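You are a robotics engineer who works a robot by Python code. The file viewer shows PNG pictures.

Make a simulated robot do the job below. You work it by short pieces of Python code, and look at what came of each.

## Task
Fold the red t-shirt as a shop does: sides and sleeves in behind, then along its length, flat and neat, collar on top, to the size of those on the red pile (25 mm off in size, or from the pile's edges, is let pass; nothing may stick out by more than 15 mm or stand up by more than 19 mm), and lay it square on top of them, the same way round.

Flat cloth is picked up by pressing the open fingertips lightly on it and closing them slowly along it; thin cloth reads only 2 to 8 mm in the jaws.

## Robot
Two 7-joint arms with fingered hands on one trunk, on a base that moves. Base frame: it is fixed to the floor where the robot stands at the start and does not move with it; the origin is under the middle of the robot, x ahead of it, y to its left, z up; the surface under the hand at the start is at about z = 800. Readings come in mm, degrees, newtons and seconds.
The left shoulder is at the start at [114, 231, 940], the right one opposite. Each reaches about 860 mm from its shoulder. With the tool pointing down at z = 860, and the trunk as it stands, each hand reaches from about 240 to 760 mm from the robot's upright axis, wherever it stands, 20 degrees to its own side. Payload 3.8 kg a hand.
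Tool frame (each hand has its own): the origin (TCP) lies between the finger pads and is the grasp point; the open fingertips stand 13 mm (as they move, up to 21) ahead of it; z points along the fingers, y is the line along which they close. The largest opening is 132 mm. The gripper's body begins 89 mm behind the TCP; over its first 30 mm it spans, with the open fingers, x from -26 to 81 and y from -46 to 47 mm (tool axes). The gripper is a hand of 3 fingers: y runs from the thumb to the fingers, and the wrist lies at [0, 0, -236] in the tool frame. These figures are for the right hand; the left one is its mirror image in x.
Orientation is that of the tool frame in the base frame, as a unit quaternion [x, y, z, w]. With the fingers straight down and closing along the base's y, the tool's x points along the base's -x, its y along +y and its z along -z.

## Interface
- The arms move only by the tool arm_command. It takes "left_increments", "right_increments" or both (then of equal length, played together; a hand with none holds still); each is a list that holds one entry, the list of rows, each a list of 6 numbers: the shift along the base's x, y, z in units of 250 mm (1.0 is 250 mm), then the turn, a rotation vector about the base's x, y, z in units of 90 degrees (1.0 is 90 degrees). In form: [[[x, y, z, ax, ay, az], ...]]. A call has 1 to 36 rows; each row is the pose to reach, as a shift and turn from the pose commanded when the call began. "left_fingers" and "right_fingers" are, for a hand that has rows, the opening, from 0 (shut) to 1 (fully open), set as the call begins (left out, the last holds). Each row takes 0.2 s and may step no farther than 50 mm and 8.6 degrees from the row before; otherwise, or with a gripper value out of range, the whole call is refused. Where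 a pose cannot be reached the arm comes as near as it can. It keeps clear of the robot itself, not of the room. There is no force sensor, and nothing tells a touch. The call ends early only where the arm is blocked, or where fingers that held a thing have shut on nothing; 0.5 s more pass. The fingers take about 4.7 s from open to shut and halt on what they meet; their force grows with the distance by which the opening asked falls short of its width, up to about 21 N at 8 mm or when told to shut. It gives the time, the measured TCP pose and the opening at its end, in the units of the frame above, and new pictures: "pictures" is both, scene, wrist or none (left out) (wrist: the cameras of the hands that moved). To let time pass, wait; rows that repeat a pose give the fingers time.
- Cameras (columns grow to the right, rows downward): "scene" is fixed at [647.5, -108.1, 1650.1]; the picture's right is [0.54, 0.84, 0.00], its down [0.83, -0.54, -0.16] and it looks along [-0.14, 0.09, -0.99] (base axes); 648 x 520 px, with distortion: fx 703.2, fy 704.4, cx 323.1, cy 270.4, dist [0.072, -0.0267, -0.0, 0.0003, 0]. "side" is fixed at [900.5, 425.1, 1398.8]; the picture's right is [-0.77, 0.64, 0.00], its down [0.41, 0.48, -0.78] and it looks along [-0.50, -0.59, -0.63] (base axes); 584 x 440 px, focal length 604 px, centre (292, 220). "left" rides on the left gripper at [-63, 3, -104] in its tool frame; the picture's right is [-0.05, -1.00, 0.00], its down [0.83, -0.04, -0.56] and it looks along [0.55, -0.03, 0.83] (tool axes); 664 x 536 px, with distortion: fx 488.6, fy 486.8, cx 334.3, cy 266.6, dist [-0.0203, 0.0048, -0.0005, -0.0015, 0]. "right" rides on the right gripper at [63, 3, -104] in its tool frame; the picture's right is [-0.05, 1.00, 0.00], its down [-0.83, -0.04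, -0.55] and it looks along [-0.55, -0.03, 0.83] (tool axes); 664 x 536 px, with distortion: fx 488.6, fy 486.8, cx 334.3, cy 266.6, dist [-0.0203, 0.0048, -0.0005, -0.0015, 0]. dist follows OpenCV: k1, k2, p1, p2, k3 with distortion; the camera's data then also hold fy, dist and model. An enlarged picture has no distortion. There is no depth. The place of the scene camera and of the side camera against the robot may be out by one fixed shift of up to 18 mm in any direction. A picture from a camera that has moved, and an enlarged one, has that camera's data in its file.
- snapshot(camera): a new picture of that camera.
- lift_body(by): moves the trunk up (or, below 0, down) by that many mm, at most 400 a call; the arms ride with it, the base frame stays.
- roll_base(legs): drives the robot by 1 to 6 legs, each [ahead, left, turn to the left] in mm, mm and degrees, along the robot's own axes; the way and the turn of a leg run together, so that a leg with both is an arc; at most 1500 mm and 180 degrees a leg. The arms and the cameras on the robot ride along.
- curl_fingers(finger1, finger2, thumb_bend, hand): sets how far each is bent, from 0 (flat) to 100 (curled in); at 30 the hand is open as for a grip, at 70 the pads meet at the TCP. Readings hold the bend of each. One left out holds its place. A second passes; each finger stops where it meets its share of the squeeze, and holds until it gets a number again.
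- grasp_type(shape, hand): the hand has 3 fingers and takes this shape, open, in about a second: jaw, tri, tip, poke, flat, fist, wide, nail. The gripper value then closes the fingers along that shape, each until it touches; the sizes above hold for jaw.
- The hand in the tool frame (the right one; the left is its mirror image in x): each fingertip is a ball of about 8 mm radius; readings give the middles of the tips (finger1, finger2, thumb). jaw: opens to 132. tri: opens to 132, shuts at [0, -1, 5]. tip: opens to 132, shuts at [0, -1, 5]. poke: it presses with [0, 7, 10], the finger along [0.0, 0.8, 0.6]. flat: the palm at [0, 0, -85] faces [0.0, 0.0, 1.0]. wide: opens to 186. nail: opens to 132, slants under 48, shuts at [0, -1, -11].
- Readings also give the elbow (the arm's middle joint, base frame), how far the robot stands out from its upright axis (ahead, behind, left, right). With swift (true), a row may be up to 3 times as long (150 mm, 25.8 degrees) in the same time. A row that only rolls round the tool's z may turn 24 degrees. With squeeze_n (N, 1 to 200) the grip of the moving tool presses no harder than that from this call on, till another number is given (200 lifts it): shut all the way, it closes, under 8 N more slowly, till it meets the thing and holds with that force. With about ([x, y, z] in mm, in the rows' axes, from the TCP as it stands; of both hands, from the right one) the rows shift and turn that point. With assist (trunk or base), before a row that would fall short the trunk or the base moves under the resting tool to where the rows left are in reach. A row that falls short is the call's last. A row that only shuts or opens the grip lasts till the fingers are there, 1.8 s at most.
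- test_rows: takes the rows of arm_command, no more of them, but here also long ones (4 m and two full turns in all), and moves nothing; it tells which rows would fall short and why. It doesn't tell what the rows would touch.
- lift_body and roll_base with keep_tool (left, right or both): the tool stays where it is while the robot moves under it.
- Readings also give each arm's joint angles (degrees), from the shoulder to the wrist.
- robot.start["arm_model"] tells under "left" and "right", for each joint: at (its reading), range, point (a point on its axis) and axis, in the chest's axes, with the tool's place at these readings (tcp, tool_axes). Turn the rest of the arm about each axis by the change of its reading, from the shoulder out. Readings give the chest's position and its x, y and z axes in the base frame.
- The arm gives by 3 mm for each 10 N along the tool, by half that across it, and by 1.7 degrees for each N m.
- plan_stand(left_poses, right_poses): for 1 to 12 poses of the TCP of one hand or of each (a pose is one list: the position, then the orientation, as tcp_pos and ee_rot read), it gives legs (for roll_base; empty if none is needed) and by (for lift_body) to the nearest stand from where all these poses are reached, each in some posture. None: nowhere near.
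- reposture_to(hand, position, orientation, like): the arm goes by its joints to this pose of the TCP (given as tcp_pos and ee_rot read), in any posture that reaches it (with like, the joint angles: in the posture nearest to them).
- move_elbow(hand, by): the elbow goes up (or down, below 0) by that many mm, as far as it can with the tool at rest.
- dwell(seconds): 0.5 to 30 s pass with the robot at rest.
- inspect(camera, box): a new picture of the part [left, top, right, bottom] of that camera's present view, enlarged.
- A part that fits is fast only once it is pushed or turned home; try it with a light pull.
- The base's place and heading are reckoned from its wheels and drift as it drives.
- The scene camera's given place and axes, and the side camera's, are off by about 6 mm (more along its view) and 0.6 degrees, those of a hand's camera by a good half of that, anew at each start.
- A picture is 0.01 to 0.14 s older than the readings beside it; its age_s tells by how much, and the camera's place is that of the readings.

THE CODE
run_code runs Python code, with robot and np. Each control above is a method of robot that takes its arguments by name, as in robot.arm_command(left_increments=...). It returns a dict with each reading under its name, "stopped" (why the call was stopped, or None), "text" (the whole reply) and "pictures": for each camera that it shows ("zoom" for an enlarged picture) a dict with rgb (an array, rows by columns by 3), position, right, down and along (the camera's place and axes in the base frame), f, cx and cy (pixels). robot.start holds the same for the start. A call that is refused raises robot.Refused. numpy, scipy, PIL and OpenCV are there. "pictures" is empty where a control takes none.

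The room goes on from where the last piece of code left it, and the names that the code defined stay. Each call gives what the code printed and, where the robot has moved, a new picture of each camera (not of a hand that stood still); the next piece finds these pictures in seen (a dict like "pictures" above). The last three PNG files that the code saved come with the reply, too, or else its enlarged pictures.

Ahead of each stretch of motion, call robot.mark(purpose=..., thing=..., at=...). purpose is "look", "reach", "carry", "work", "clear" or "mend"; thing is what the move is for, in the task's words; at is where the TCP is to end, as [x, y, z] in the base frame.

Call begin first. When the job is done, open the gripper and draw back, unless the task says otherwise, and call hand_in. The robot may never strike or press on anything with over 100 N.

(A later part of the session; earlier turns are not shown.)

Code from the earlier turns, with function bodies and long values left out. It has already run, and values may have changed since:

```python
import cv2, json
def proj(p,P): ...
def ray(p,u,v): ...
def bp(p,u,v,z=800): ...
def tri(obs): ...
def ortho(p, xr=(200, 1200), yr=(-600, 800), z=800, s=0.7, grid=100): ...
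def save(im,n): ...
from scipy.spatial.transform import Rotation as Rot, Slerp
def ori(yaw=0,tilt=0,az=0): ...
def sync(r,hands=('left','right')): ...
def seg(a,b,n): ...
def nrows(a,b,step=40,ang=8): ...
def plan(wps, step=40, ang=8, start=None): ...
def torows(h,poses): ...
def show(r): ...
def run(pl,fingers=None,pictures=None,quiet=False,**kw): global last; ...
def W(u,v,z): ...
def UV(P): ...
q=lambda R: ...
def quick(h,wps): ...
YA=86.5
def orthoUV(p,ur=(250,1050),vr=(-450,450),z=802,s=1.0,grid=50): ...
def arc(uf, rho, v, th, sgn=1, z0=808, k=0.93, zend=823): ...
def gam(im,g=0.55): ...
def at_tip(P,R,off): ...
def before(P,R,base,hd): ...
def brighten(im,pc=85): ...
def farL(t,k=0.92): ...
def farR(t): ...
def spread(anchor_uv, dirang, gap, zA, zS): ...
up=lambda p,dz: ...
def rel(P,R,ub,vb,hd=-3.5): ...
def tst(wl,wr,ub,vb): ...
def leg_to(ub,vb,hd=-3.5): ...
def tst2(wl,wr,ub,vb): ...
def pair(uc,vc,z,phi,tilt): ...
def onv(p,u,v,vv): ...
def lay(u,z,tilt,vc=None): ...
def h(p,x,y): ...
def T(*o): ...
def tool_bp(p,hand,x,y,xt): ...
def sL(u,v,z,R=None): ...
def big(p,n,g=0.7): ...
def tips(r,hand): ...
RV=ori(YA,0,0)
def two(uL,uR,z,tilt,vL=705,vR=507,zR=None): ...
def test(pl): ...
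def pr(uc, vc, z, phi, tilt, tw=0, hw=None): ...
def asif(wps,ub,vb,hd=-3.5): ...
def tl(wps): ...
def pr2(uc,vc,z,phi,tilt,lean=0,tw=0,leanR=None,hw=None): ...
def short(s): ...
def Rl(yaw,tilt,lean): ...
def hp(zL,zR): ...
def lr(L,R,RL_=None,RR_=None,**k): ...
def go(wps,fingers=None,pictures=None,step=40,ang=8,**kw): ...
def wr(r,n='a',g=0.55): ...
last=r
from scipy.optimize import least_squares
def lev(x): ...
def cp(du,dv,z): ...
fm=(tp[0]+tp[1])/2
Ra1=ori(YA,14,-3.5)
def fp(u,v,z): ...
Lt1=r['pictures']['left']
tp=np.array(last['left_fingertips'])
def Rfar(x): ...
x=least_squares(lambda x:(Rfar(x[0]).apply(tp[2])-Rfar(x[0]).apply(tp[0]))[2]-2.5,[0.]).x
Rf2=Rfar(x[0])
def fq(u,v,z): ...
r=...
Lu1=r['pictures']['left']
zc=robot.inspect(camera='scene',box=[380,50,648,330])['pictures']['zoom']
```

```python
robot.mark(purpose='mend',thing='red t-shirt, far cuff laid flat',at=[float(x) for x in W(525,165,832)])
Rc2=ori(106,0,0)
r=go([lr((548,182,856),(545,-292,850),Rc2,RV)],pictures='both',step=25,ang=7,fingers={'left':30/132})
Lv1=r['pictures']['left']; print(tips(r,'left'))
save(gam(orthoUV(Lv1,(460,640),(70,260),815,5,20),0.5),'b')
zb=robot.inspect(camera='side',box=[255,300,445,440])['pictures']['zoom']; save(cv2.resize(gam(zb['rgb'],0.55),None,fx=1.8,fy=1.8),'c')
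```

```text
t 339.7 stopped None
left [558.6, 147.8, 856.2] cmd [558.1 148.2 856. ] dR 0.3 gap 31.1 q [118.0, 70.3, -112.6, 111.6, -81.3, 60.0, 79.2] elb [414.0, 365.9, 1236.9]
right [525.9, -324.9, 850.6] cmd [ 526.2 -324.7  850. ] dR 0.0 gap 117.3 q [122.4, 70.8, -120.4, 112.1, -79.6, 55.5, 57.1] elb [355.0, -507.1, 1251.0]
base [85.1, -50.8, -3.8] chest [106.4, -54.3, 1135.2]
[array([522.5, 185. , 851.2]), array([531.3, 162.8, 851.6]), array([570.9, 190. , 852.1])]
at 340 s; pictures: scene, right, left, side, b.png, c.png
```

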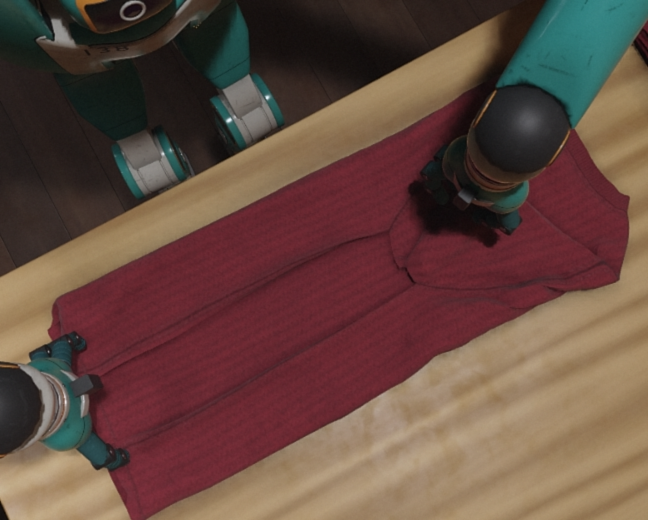

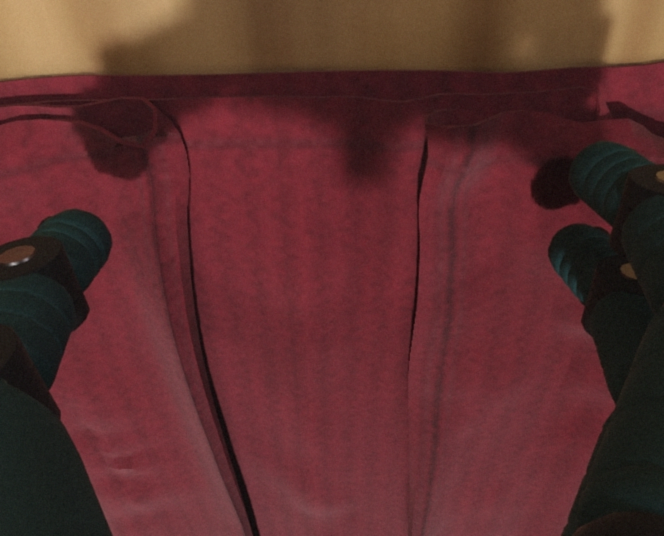

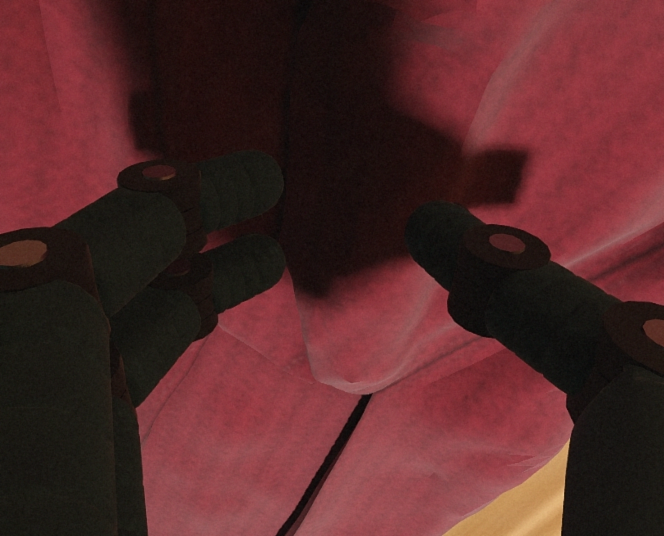

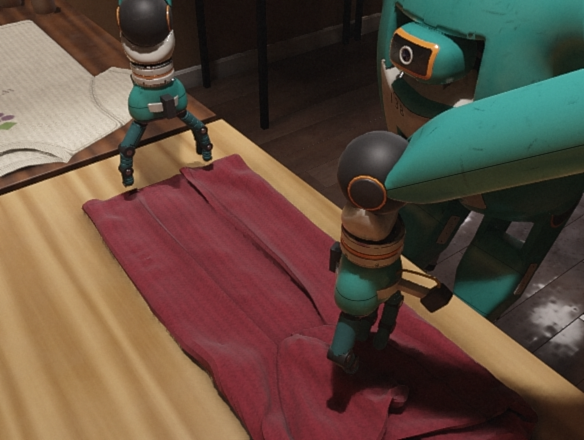

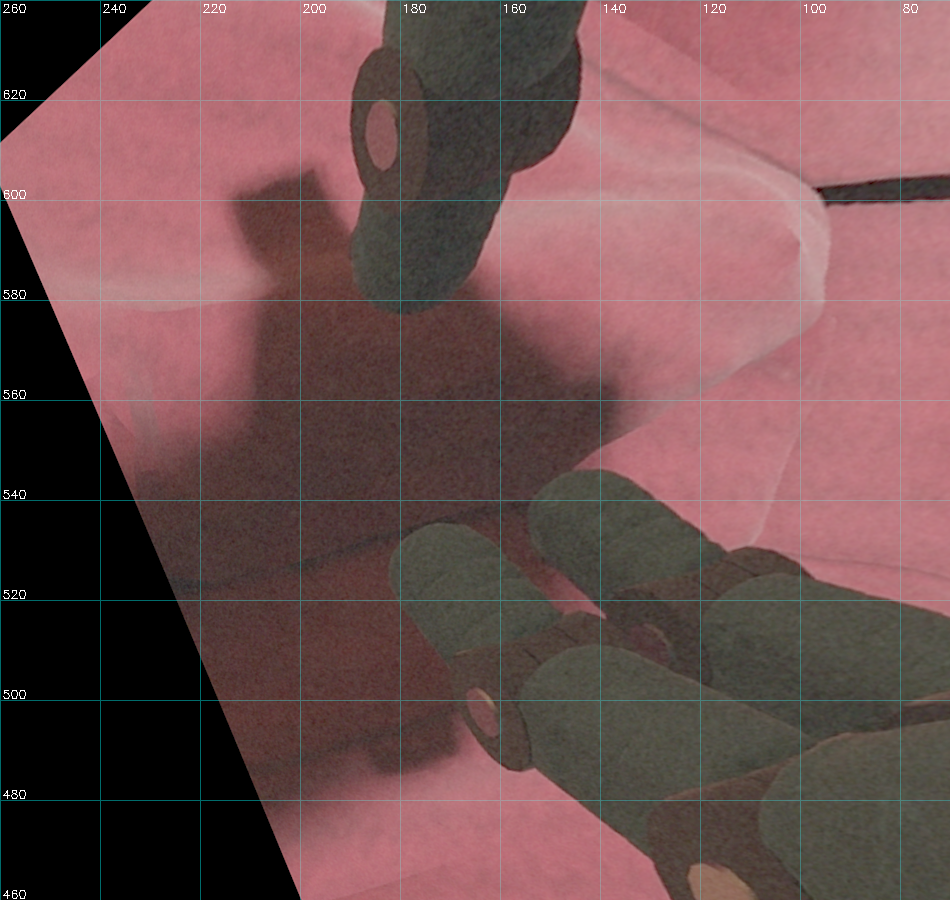

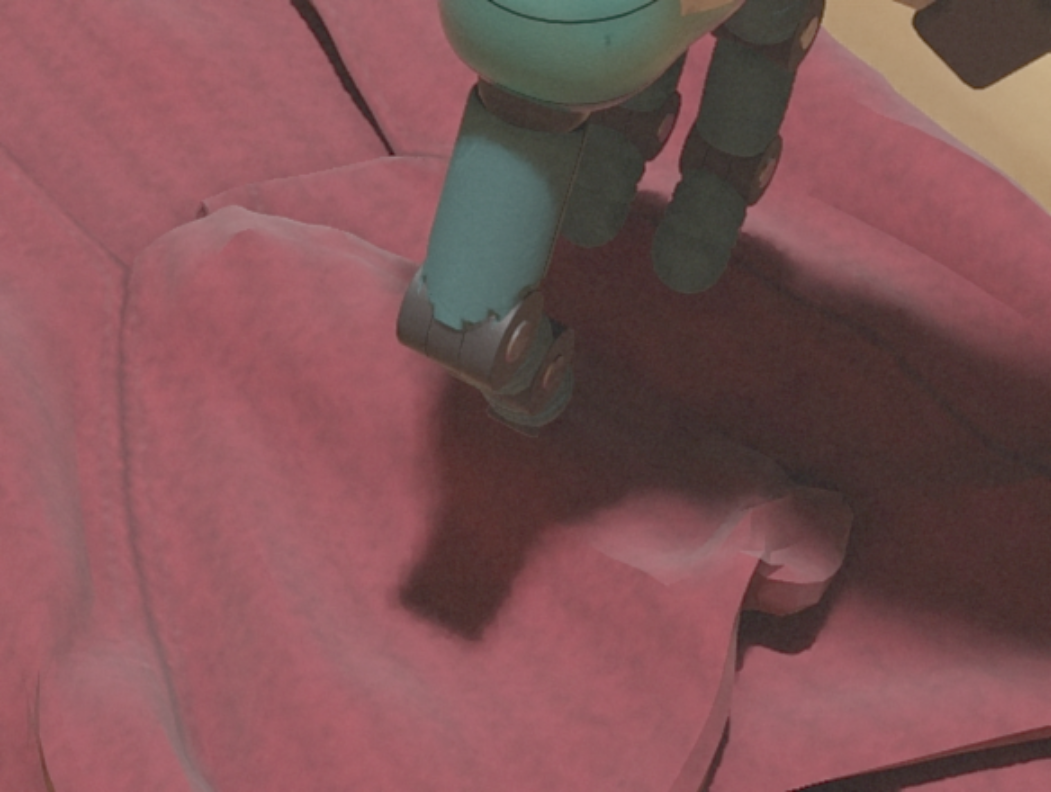

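```python
print(last['clock'],UV(last['left_tcp_pos']),last['left_finger_gap'],UV(last['right_tcp_pos']))
RH=(W(545,-292,850),RV)
r=go([{'left':(W(552,163,836),Rc2)},{'left':(W(552,163,822),Rc2),'n':2}],step=25)
r=go([{'left':(W(560,166,822),Rc2),'n':5},{'left':(W(560,166,822.5),Rc2),'n':2}],fingers={'left':0})
Rc3=ori(106,35,196)
r=go([{'left':(W(562,168,856),Rc3)}],step=12,pictures='both'); print(r['left_fingertips']); wr(r)
zb=robot.inspect(camera='side',box=[255,300,445,440])['pictures']['zoom']; save(cv2.resize(gam(zb['rgb'],0.55),None,fx=1.8,fy=1.8),'c')
```

```text
339.7 [548.5 181.6 856.2] 31.1 [ 544.8 -292.2  850.6]
t 340.8 stopped None
left [561.0, 128.2, 822.0] cmd [560.9 129.  822. ] dR 0.2 gap 31.1 q [114.3, 65.0, -112.6, 109.2, -84.2, 56.9, 82.5] elb [433.1, 345.9, 1217.8]
right [525.8, -324.8, 850.2] cmd [ 526.2 -324.7  850. ] dR 0.2 gap 117.3 q [122.4, 70.8, -120.4, 112.1, -79.6, 55.5, 57.1] elb [356.0, -507.0, 1251.0]
base [85.1, -50.8, -3.8] chest [106.4, -54.1, 1135.2]
t 342.7 stopped None
left [568.5, 131.1, 822.4] cmd [569.1 131.5 822.5] dR 0.2 gap 0.0 q [114.0, 65.0, -112.3, 107.5, -83.4, 57.2, 80.7] elb [433.1, 345.9, 1217.0]
right [525.8, -324.8, 850.2] cmd [ 526.2 -324.7  850. ] dR 0.2 gap 117.3 q [122.4, 70.8, -120.4, 112.0, -79.6, 55.5, 57.1] elb [355.0, -506.9, 1250.9]
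base [85.1, -50.8, -3.8] chest [106.3, -54.1, 1135.2]
t 344.9 stopped None
left [571.2, 133.5, 856.5] cmd [571.2 133.4 856. ] dR 0.1 gap 0.0 q [104.3, 54.7, -102.4, 69.0, -46.6, 89.6, 45.7] elb [462.0, 308.0, 1164.0]
right [525.8, -324.8, 850.2] cmd [ 526.2 -324.7  850. ] dR 0.0 gap 117.3 q [122.4, 70.8, -120.4, 112.0, -79.6, 55.5, 57.1] elb [356.0, -507.1, 1251.0]
base [85.1, -50.8, -3.8] chest [106.4, -54.2, 1135.2]
[[-11.9, 5.0, 6.3], [11.4, 3.9, 5.9], [0.0, -9.2, 5.2]]
at 345 s; pictures: scene, left, side, a.png, c.png
```

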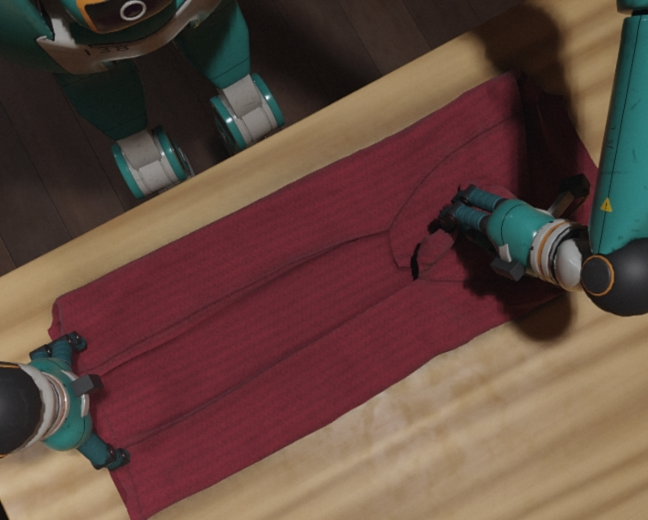

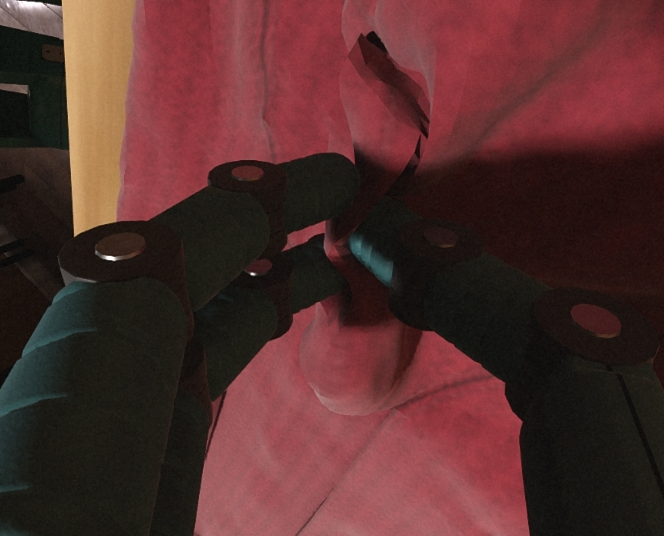

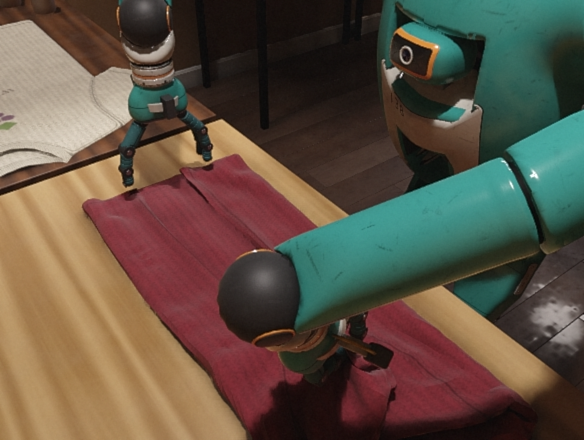

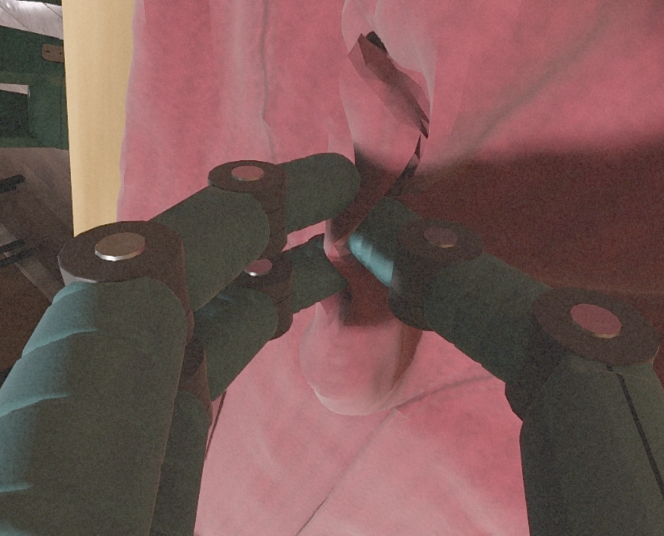

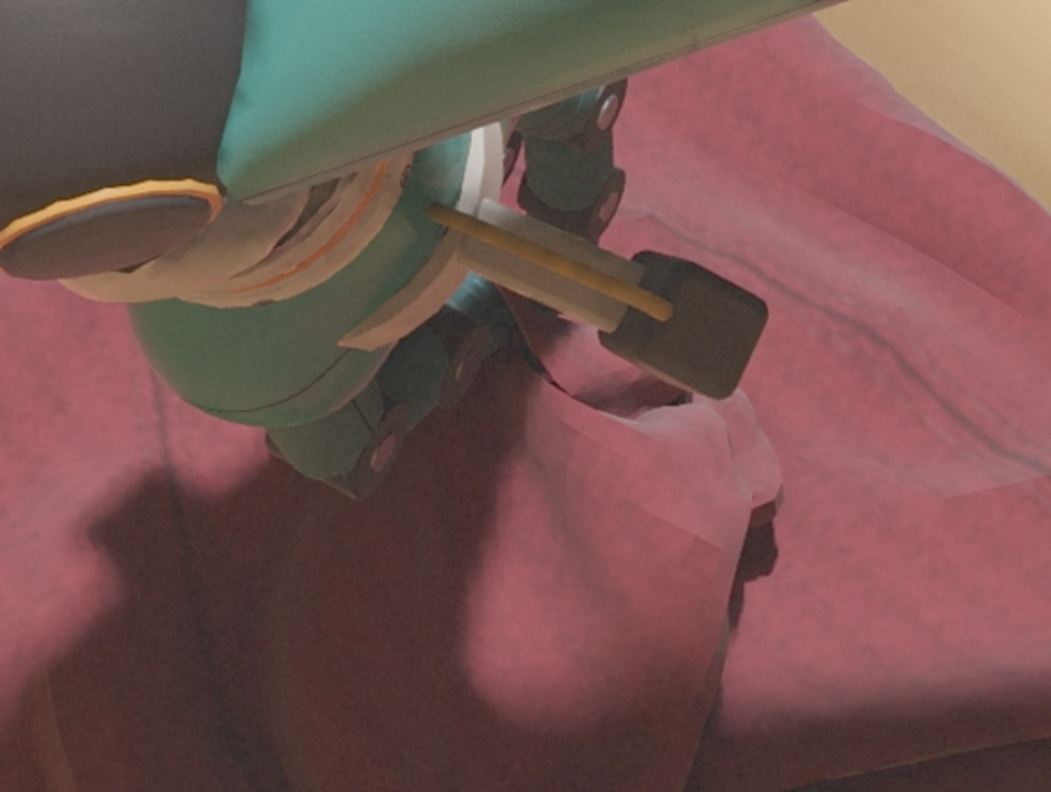

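```python
r=go([{'left':(W(582,175,888),ori(106,25,196))}],step=14,pictures='both'); print(r['left_fingertips']); wr(r)
zb=robot.inspect(camera='side',box=[255,300,445,440])['pictures']['zoom']
zc=robot.inspect(camera='scene',box=[370,150,560,310])['pictures']['zoom']
save(np.hstack([cv2.resize(gam(zb['rgb'],0.55),(760,560)),cv2.resize(gam(zc['rgb'],0.55),(665,560))]),'c')
```

```text
t 346.4 stopped None
left [591.0, 138.3, 888.8] cmd [591.6 139.1 888. ] dR 0.3 gap 0.0 q [110.9, 59.1, -104.2, 76.4, -50.9, 84.3, 49.8] elb [451.0, 320.0, 1202.1]
right [525.8, -324.8, 850.2] cmd [ 526.2 -324.7  850. ] dR 0.2 gap 117.3 q [122.2, 70.7, -120.4, 111.9, -79.6, 55.4, 57.1] elb [356.0, -507.1, 1251.0]
base [85.1, -50.8, -3.8] chest [106.2, -54.0, 1136.2]
[[-11.9, 5.0, 6.3], [11.4, 3.9, 5.9], [0.0, -9.2, 5.2]]
at 347 s; pictures: scene, left, side, a.png, c.png
```

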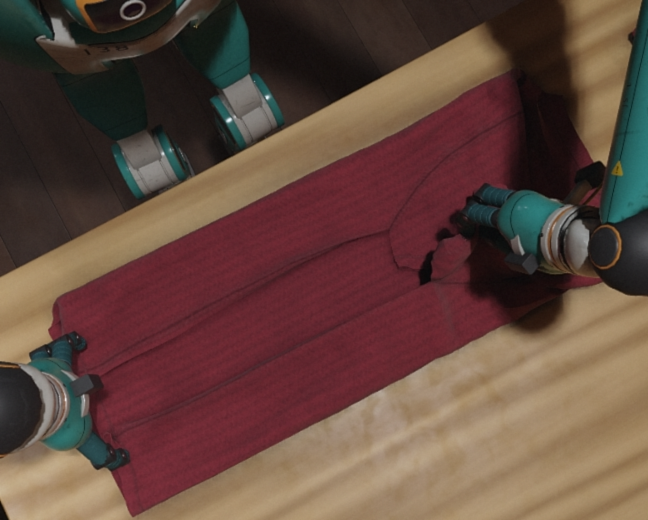

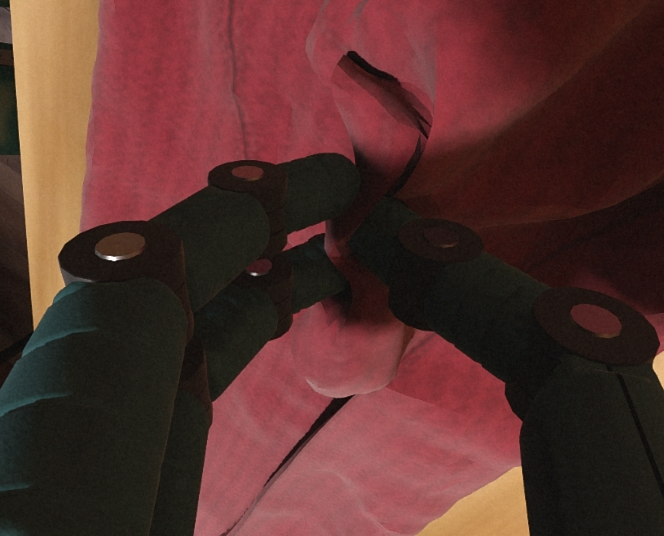

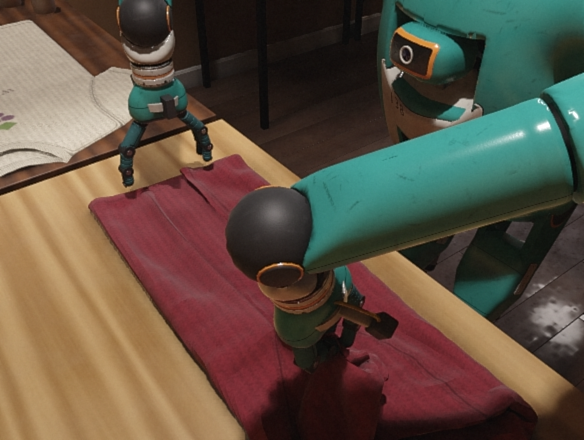

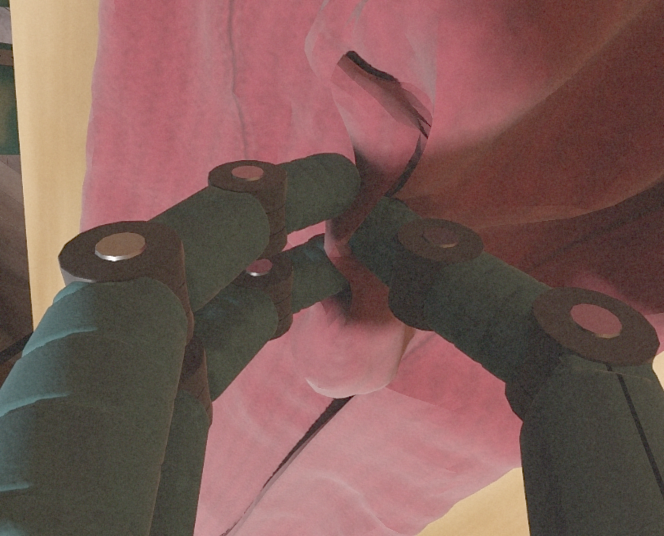

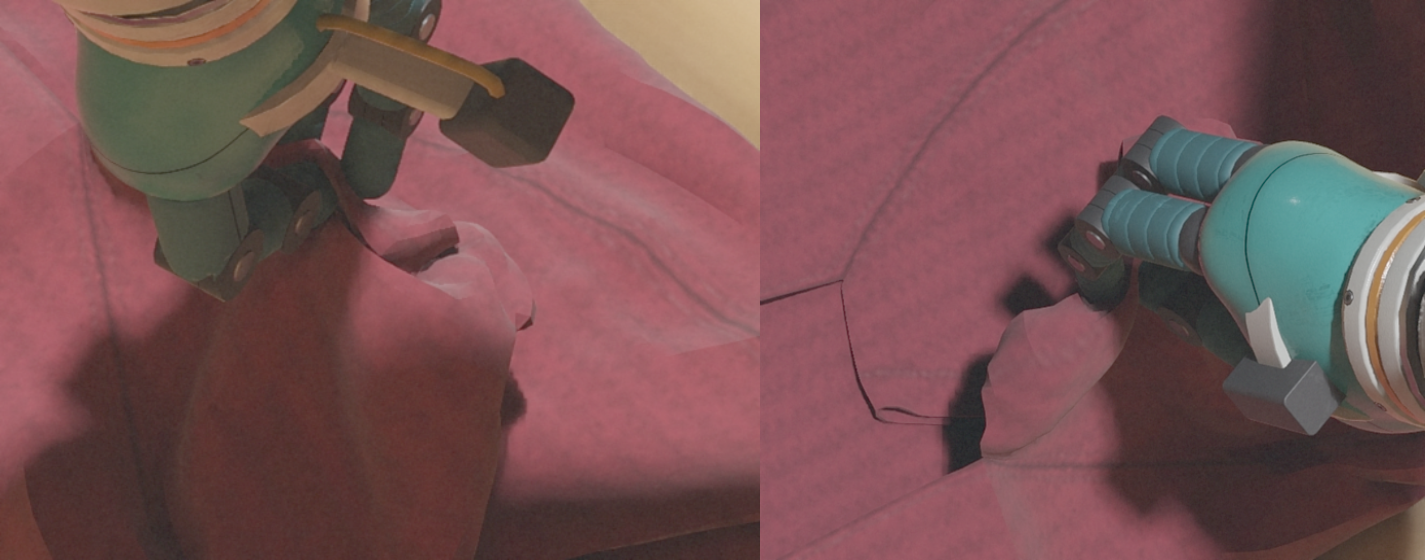

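```python
r=go([{'left':(W(563,165,866),Rc3)}],step=14)
r=go([{'left':(W(560,164,872),Rc3),'n':2},{'left':(W(560,170,910),Rc3),'n':2},{'left':(W(575,370,930),ori(80,0,0))}],fingers={'left':60/132},pictures='both',step=45)
S22=r['pictures']['scene']; Lw1=r['pictures']['left']
save(gam(orthoUV(S22,(350,780),(-380,420),808,1.7,50),0.7),'b')
zb=robot.inspect(camera='side',box=[70,130,540,440])['pictures']['zoom']; save(cv2.resize(gam(zb['rgb'],0.6),None,fx=2.2,fy=2.2),'c')
```

```text
t 347.8 stopped None
left [571.8, 129.5, 866.5] cmd [572.  130.3 866. ] dR 0.3 gap 0.0 q [105.7, 54.9, -103.3, 69.7, -45.5, 89.5, 46.0] elb [462.0, 307.1, 1172.0]
right [525.9, -324.7, 850.3] cmd [ 526.2 -324.7  850. ] dR 0.2 gap 117.3 q [122.2, 70.7, -120.4, 112.0, -79.6, 55.4, 57.1] elb [356.0, -507.1, 1251.0]
base [85.1, -50.8, -3.8] chest [106.2, -54.0, 1136.3]
t 350.5 stopped None
left [595.7, 334.0, 930.0] cmd [596.5 334.2 930. ] dR 0.4 gap 59.9 q [112.6, 91.4, -102.1, 96.5, -74.7, 74.9, 17.9] elb [325.9, 444.9, 1234.9]
right [525.6, -324.8, 850.2] cmd [ 526.2 -324.7  850. ] dR 0.2 gap 117.3 q [122.0, 70.6, -120.4, 111.8, -79.6, 55.3, 57.1] elb [356.0, -507.0, 1251.9]
base [85.1, -50.8, -3.8] chest [105.5, -53.9, 1136.8]
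at 350 s; pictures: scene, left, side, b.png, c.png
```

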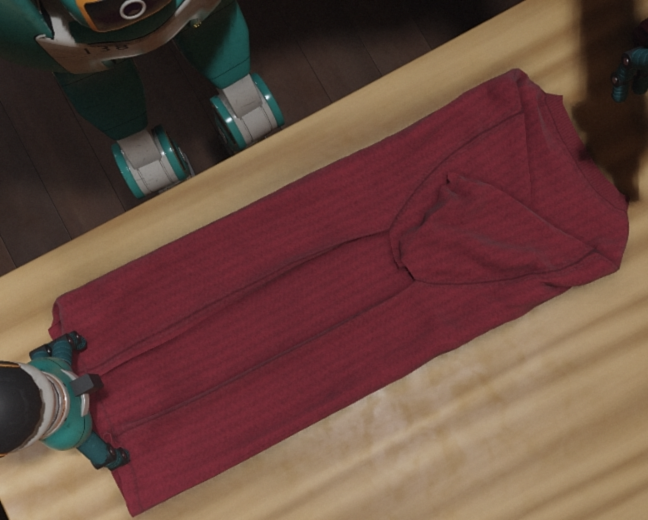

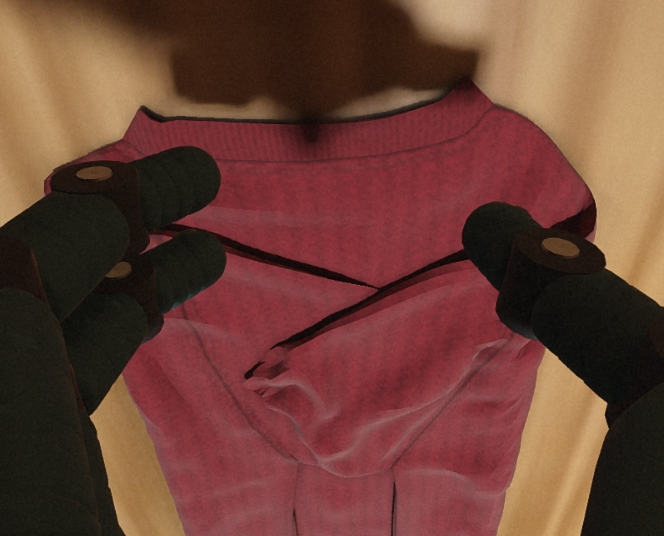

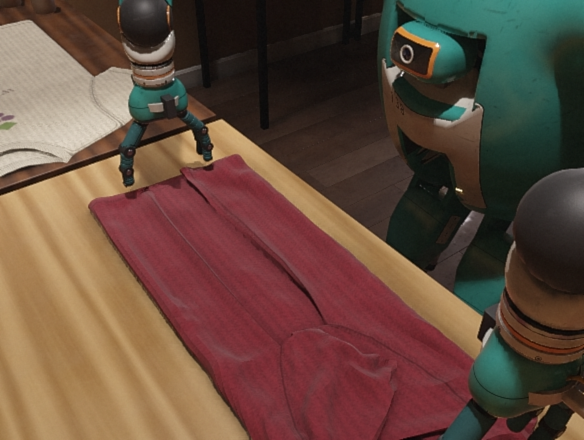

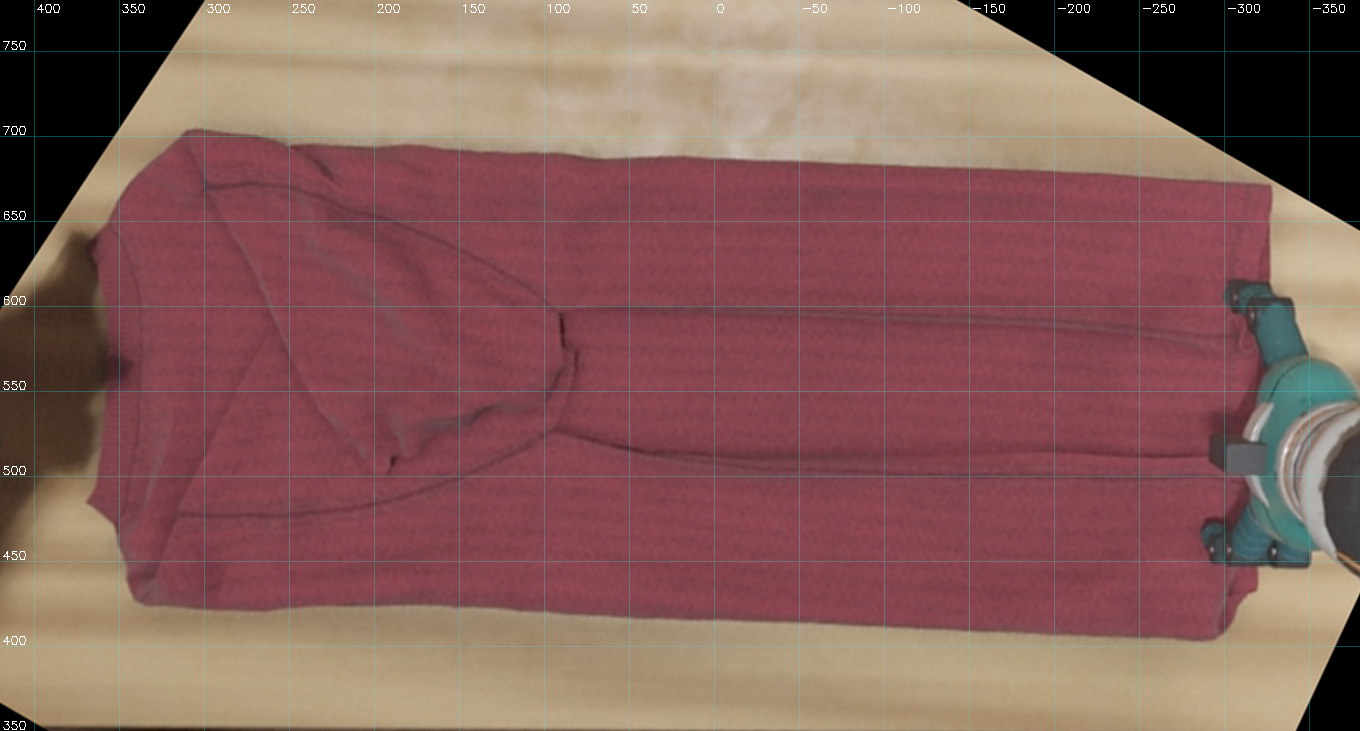

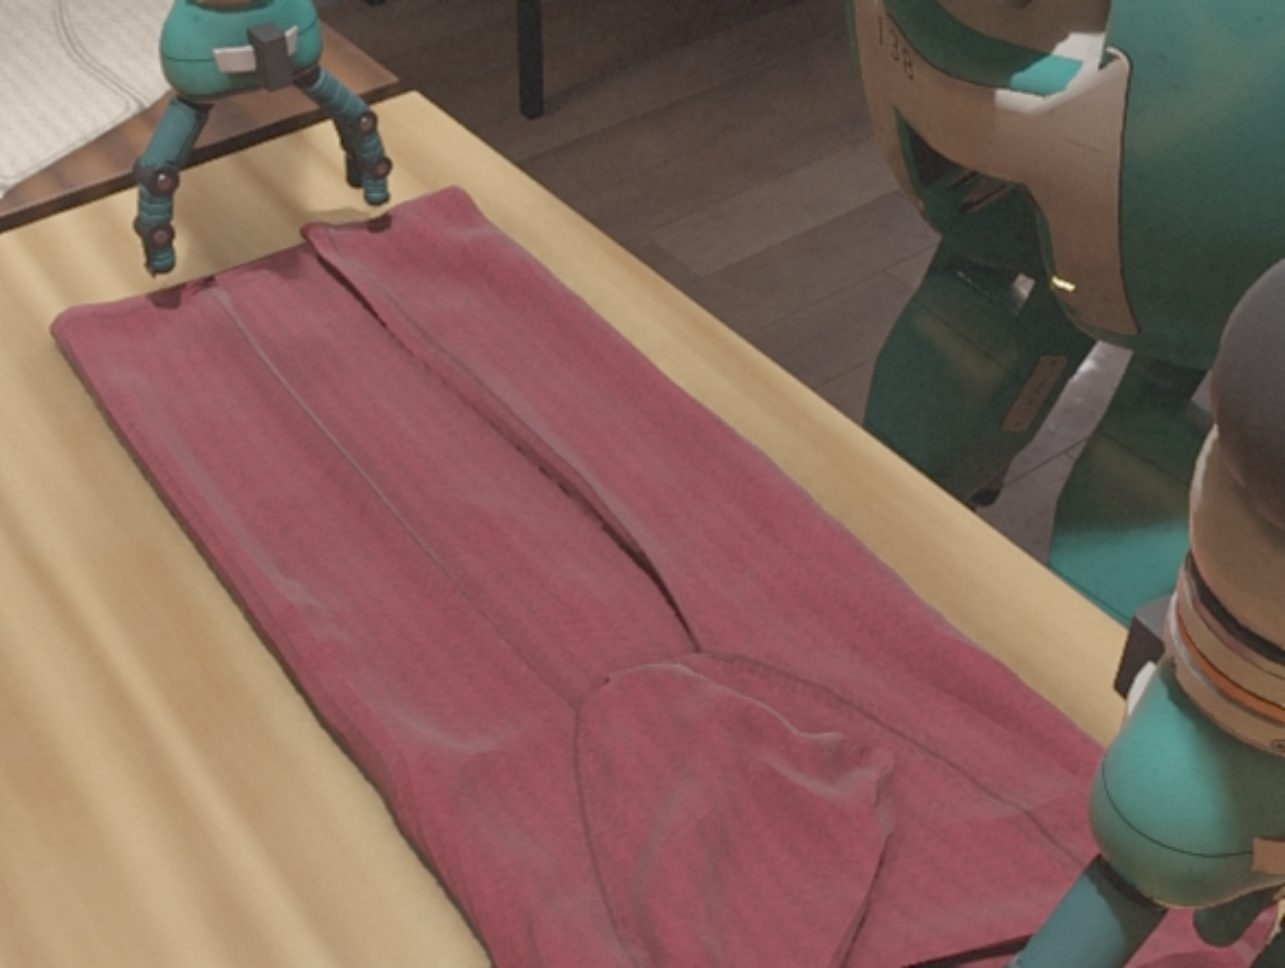

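```python
r=robot.snapshot(camera='scene'); S30=r['pictures']['scene']
print(r['text'][:2500])
```

```text
taken
at 350 s; pictures: none, as the robot has not moved
```

```python
save(gam(orthoUV(S30,ur=(300,900),vr=(-450,850),z=806,s=1.1),0.7),'a')
r2=robot.snapshot(camera='side'); big(r2['pictures']['side'],'b')
big(S30,'c')
print(last['text'][:3000])
```

```text
clock: 350.5
left_tcp_pos: [595.7, 334.0, 930.0]
left_ee_rot: [-0.641, 0.768, -0.002, 0.002]
left_finger_gap: 59.9
left_shape: jaw
left_bend: [52.0, 52.0, 52.0]
left_fingertips: [[-11.4, 38.1, 5.3], [12.0, 38.2, 5.5], [-0.2, -39.4, 3.7]]
left_joint angles: [112.6, 91.4, -102.1, 96.5, -74.7, 74.9, 17.9]
left_elbow: [325.9, 444.9, 1234.9]
right_tcp_pos: [525.6, -324.8, 850.2]
right_ee_rot: [-0.685, 0.728, 0.001, -0.001]
right_finger_gap: 117.3
right_shape: jaw
right_bend: [34.0, 35.0, 34.0]
right_fingertips: [[11.7, 67.2, 5.5], [-11.7, 65.7, 5.4], [-0.1, -67.9, 4.2]]
right_joint angles: [122.0, 70.6, -120.4, 111.8, -79.6, 55.3, 57.1]
right_elbow: [356.0, -507.0, 1251.9]
left joints allow a turn about the tool's z of: [190.0, -150.0]
trunk travel left (down, up): [-432.0, 49.0]
robot x, y, heading: [85.1, -50.8, -3.8]
stands out: [560.0, 280.0, 580.0, 510.0]
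chest position: [105.5, -53.9, 1136.8]
chest axes: [[0.9459, -0.0576, -0.3193], [0.0607, 0.9982, -0.0001], [0.3187, -0.0193, 0.9477]]
at 350 s; pictures: a.png, b.png, c.png
```

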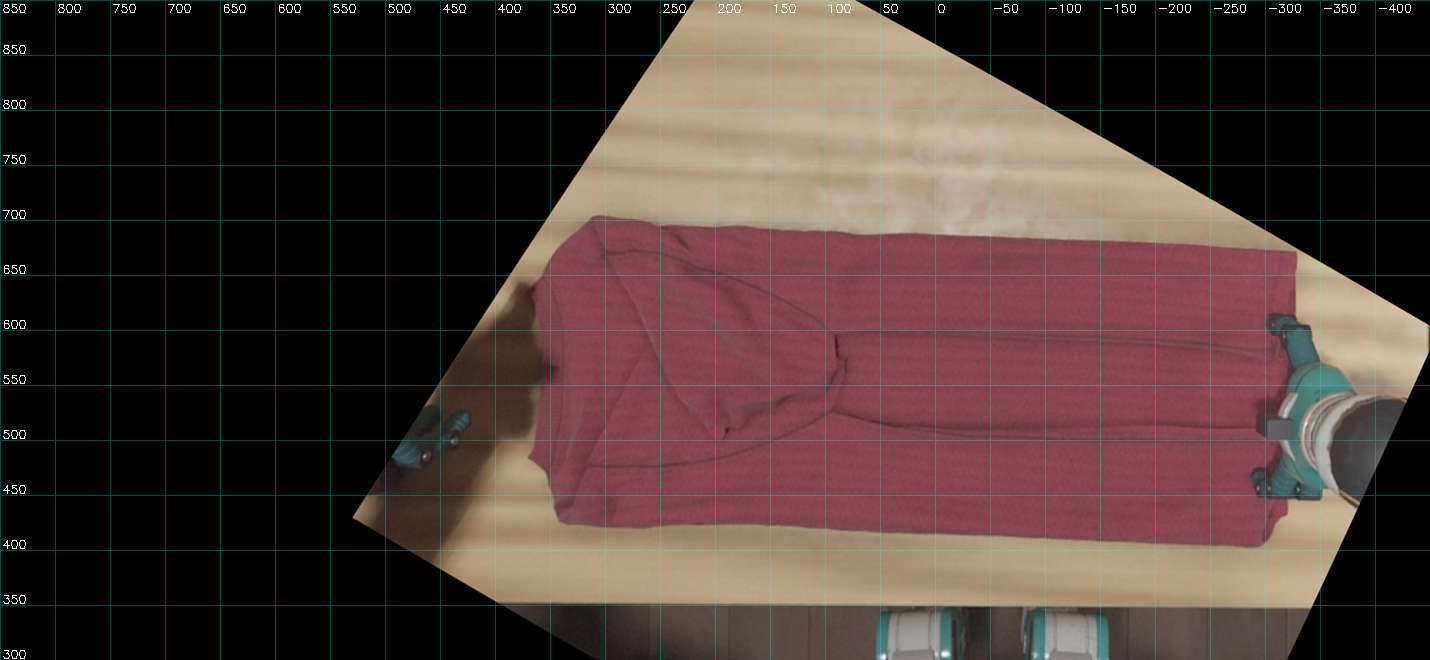

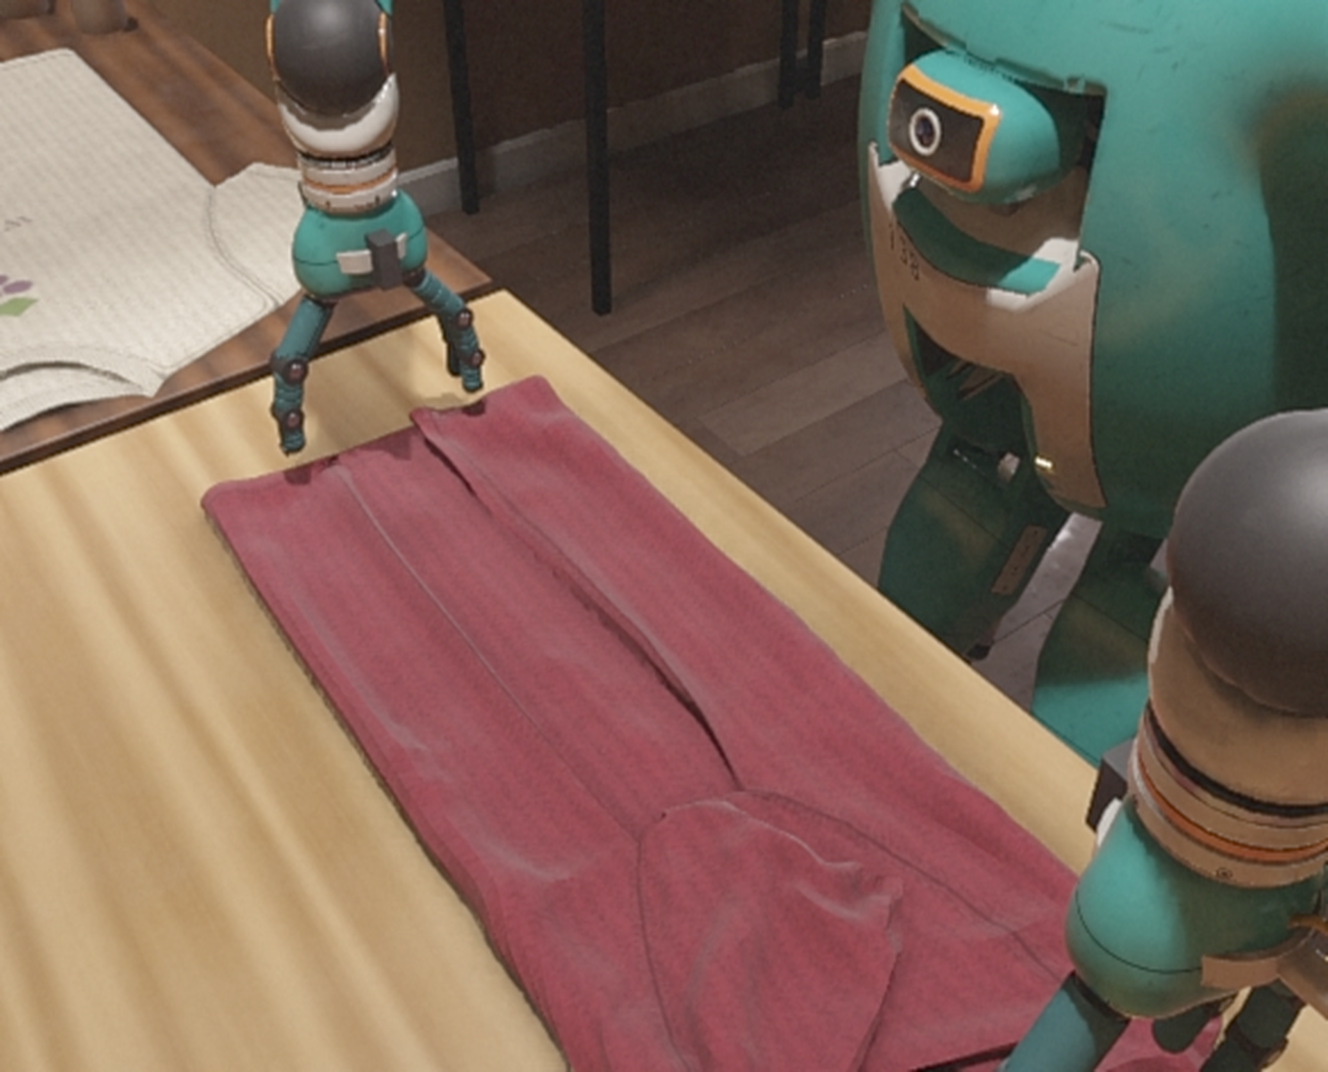

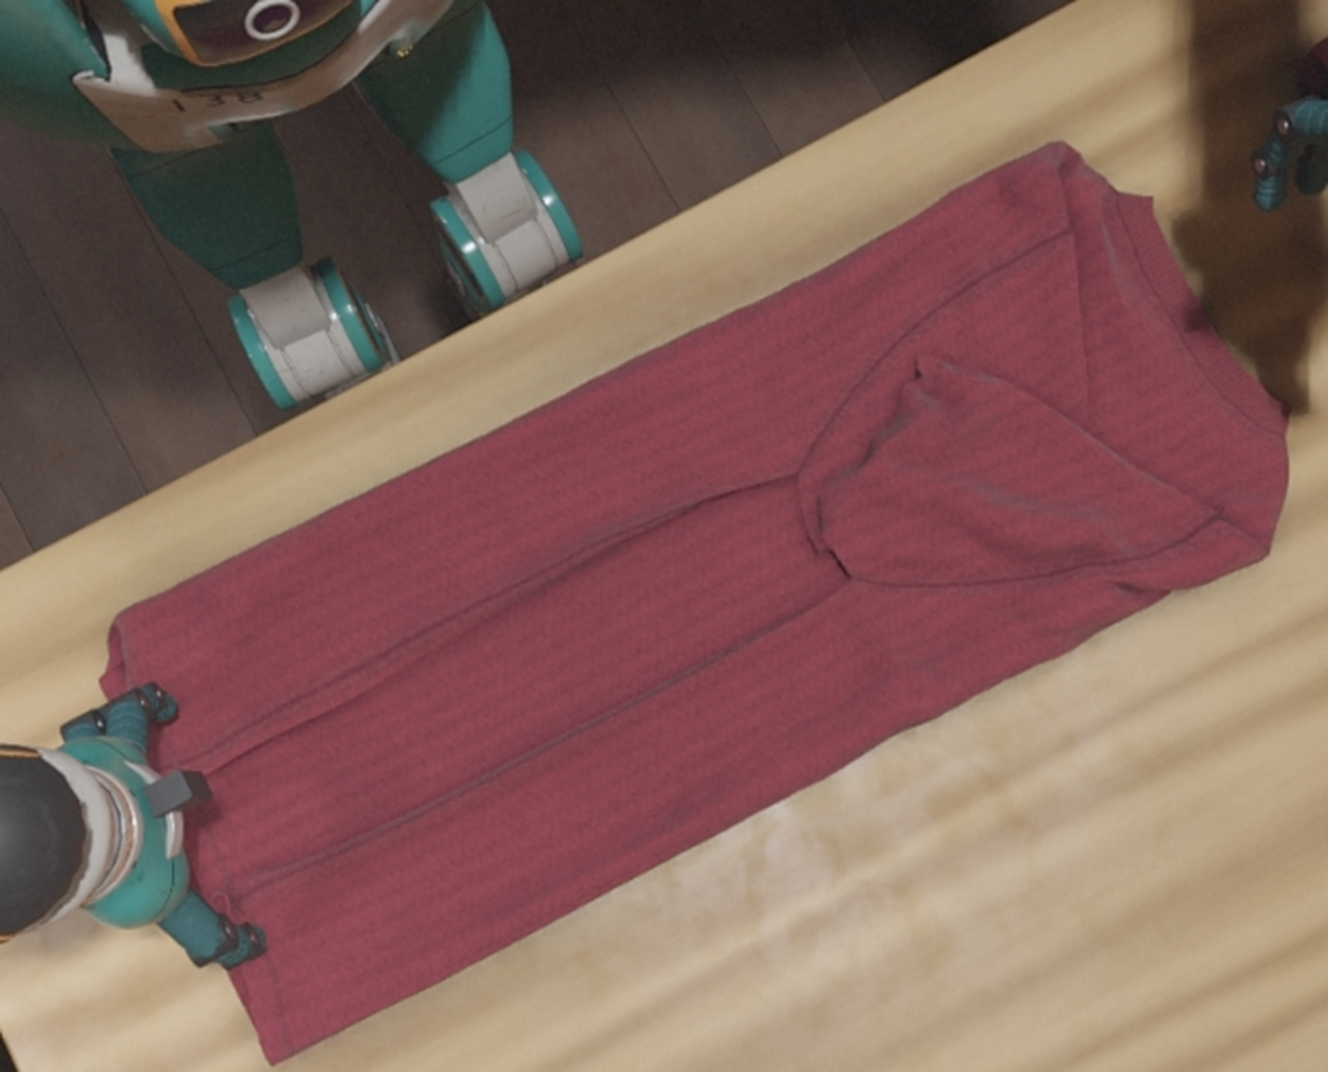

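```python
z1=robot.inspect(camera='scene',box=[30,280,190,520])['pictures']['zoom']
save(gam(z1['rgb'],0.7),'a')
z2=robot.inspect(camera='side',box=[70,140,290,270])['pictures']['zoom']
save(gam(z2['rgb'],0.7),'b')
pr_=robot.snapshot(camera='right')['pictures']['right']; pl_=robot.snapshot(camera='left')['pictures']['left']
save(gam(np.hstack([pl_['rgb'],pr_['rgb']]),0.6),'c')
am=robot.start['arm_model']
for h in am: print(h,[ (j['range']) for j in am[h]['joints']] if 'joints' in am[h] else am[h])
```

```text
left {'at': [164.36, 75.73, -87.68, 93.98, -55.71, 110.51, -32.34], 'range': [[-66.0, 170.0], [-23.0, 147.0], [-147.0, 147.0], [2.0, 144.0], [-164.0, 164.0], [-115.0, 115.0], [-172.0, 172.0]], 'point': [[20.0, 173.9, 0.0], [25.5, 231.1, 38.3], [39.1, 295.5, 109.1], [76.5, 423.9, 293.3], [98.3, 367.0, 372.2], [134.8, 207.4, 491.2], [168.2, 206.9, 447.5]], 'axis': [[0.0, -0.9553, -0.2955], [-0.963, -0.0797, 0.2576], [-0.1407, -0.6664, -0.7322], [0.9715, 0.0496, -0.2319], [-0.1806, 0.7884, -0.5881], [0.6743, 0.5346, 0.5095], [-0.6074, 0.0091, 0.7943]], 'slides': [False, False, False, False, False, False, False], 'tcp': [278.4, 205.3, 303.5], 'tool_axes': [[-0.7943, 0.0005, -0.6075], [0.0059, 1.0, -0.0069], [0.6074, -0.0091, -0.7943]]}
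right {'at': [164.64, 80.2, -79.05, 108.59, -48.01, 111.71, 161.98], 'range': [[-66.0, 170.0], [-23.0, 147.0], [-147.0, 147.0], [2.0, 144.0], [-164.0, 164.0], [-115.0, 115.0], [-172.0, 172.0]], 'point': [[20.0, -173.9, 0.0], [25.4, -231.1, 38.3], [37.0, -300.9, 104.2], [65.6, -443.4, 279.3], [70.2, -373.0, 349.7], [71.8, -194.1, 444.3], [104.8, -194.2, 400.4]], 'axis': [[0.0, -0.9553, 0.2955], [0.9643, -0.0783, -0.2531], [0.1202, -0.722, 0.6814], [-0.9916, -0.0537, 0.1181], [0.0078, 0.884, 0.4674], [-0.7596, 0.3092, -0.5722], [0.6013, -0.0014, -0.799]], 'slides': [False, False, False, False, False, False, False], 'tcp': [213.9, -194.4, 255.5], 'tool_axes': [[-0.799, -0.0002, -0.6013], [0.0007, 1.0, -0.0013], [0.6013, -0.0014, -0.799]]}
at 350 s; pictures: a.png, b.png, c.png
```

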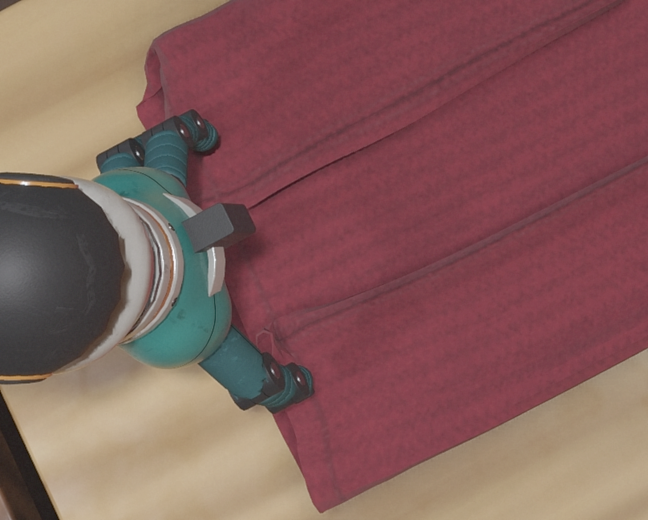

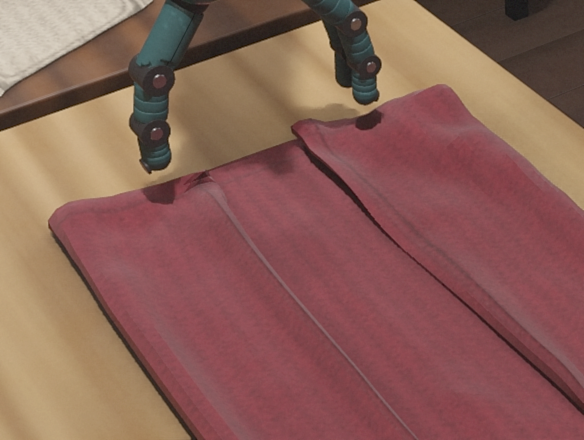

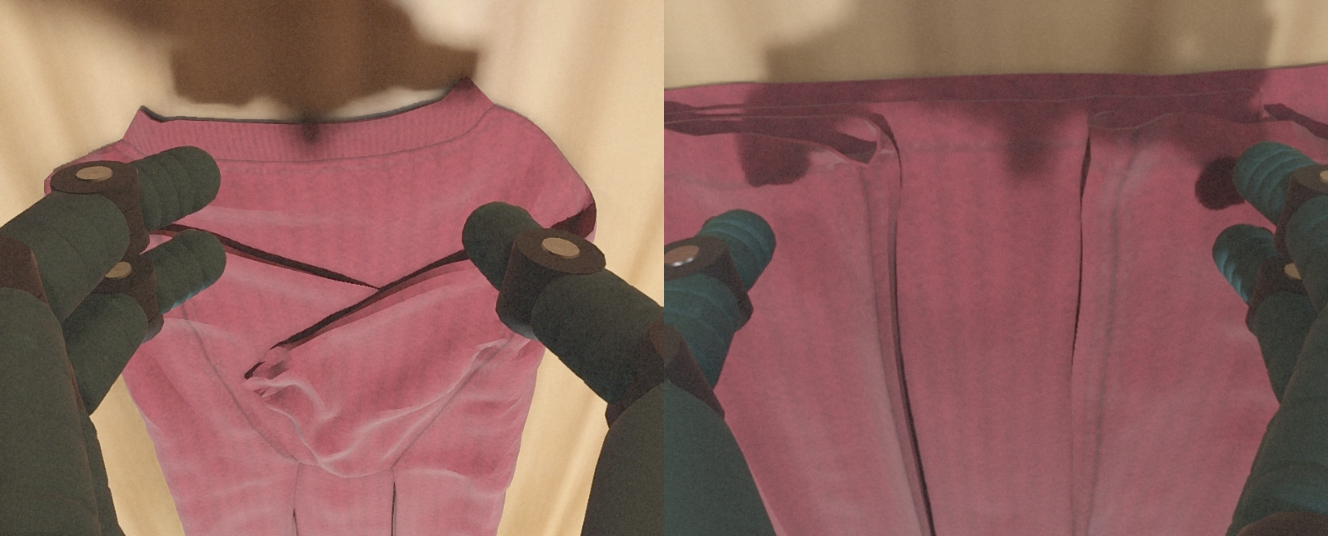

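```python
a=gam(orthoUV(pr_,ur=(400,700),vr=(-360,-180),z=806,s=3,grid=20),0.6)
b=gam(orthoUV(S30,ur=(400,700),vr=(-360,-180),z=806,s=3,grid=20),0.6)
save(np.hstack([a,b]),'a')
a=gam(orthoUV(pl_,ur=(400,730),vr=(180,400),z=806,s=2.8,grid=20),0.6)
b=gam(orthoUV(S30,ur=(400,730),vr=(180,400),z=806,s=2.8,grid=20),0.6)
save(np.hstack([a,b]),'b')
print(pr_['position'],pl_['position'])
```

```text
[ 518.5 -388.6  952.8] [ 604.5  397.2 1032.7]
at 350 s; pictures: a.png, b.png
```

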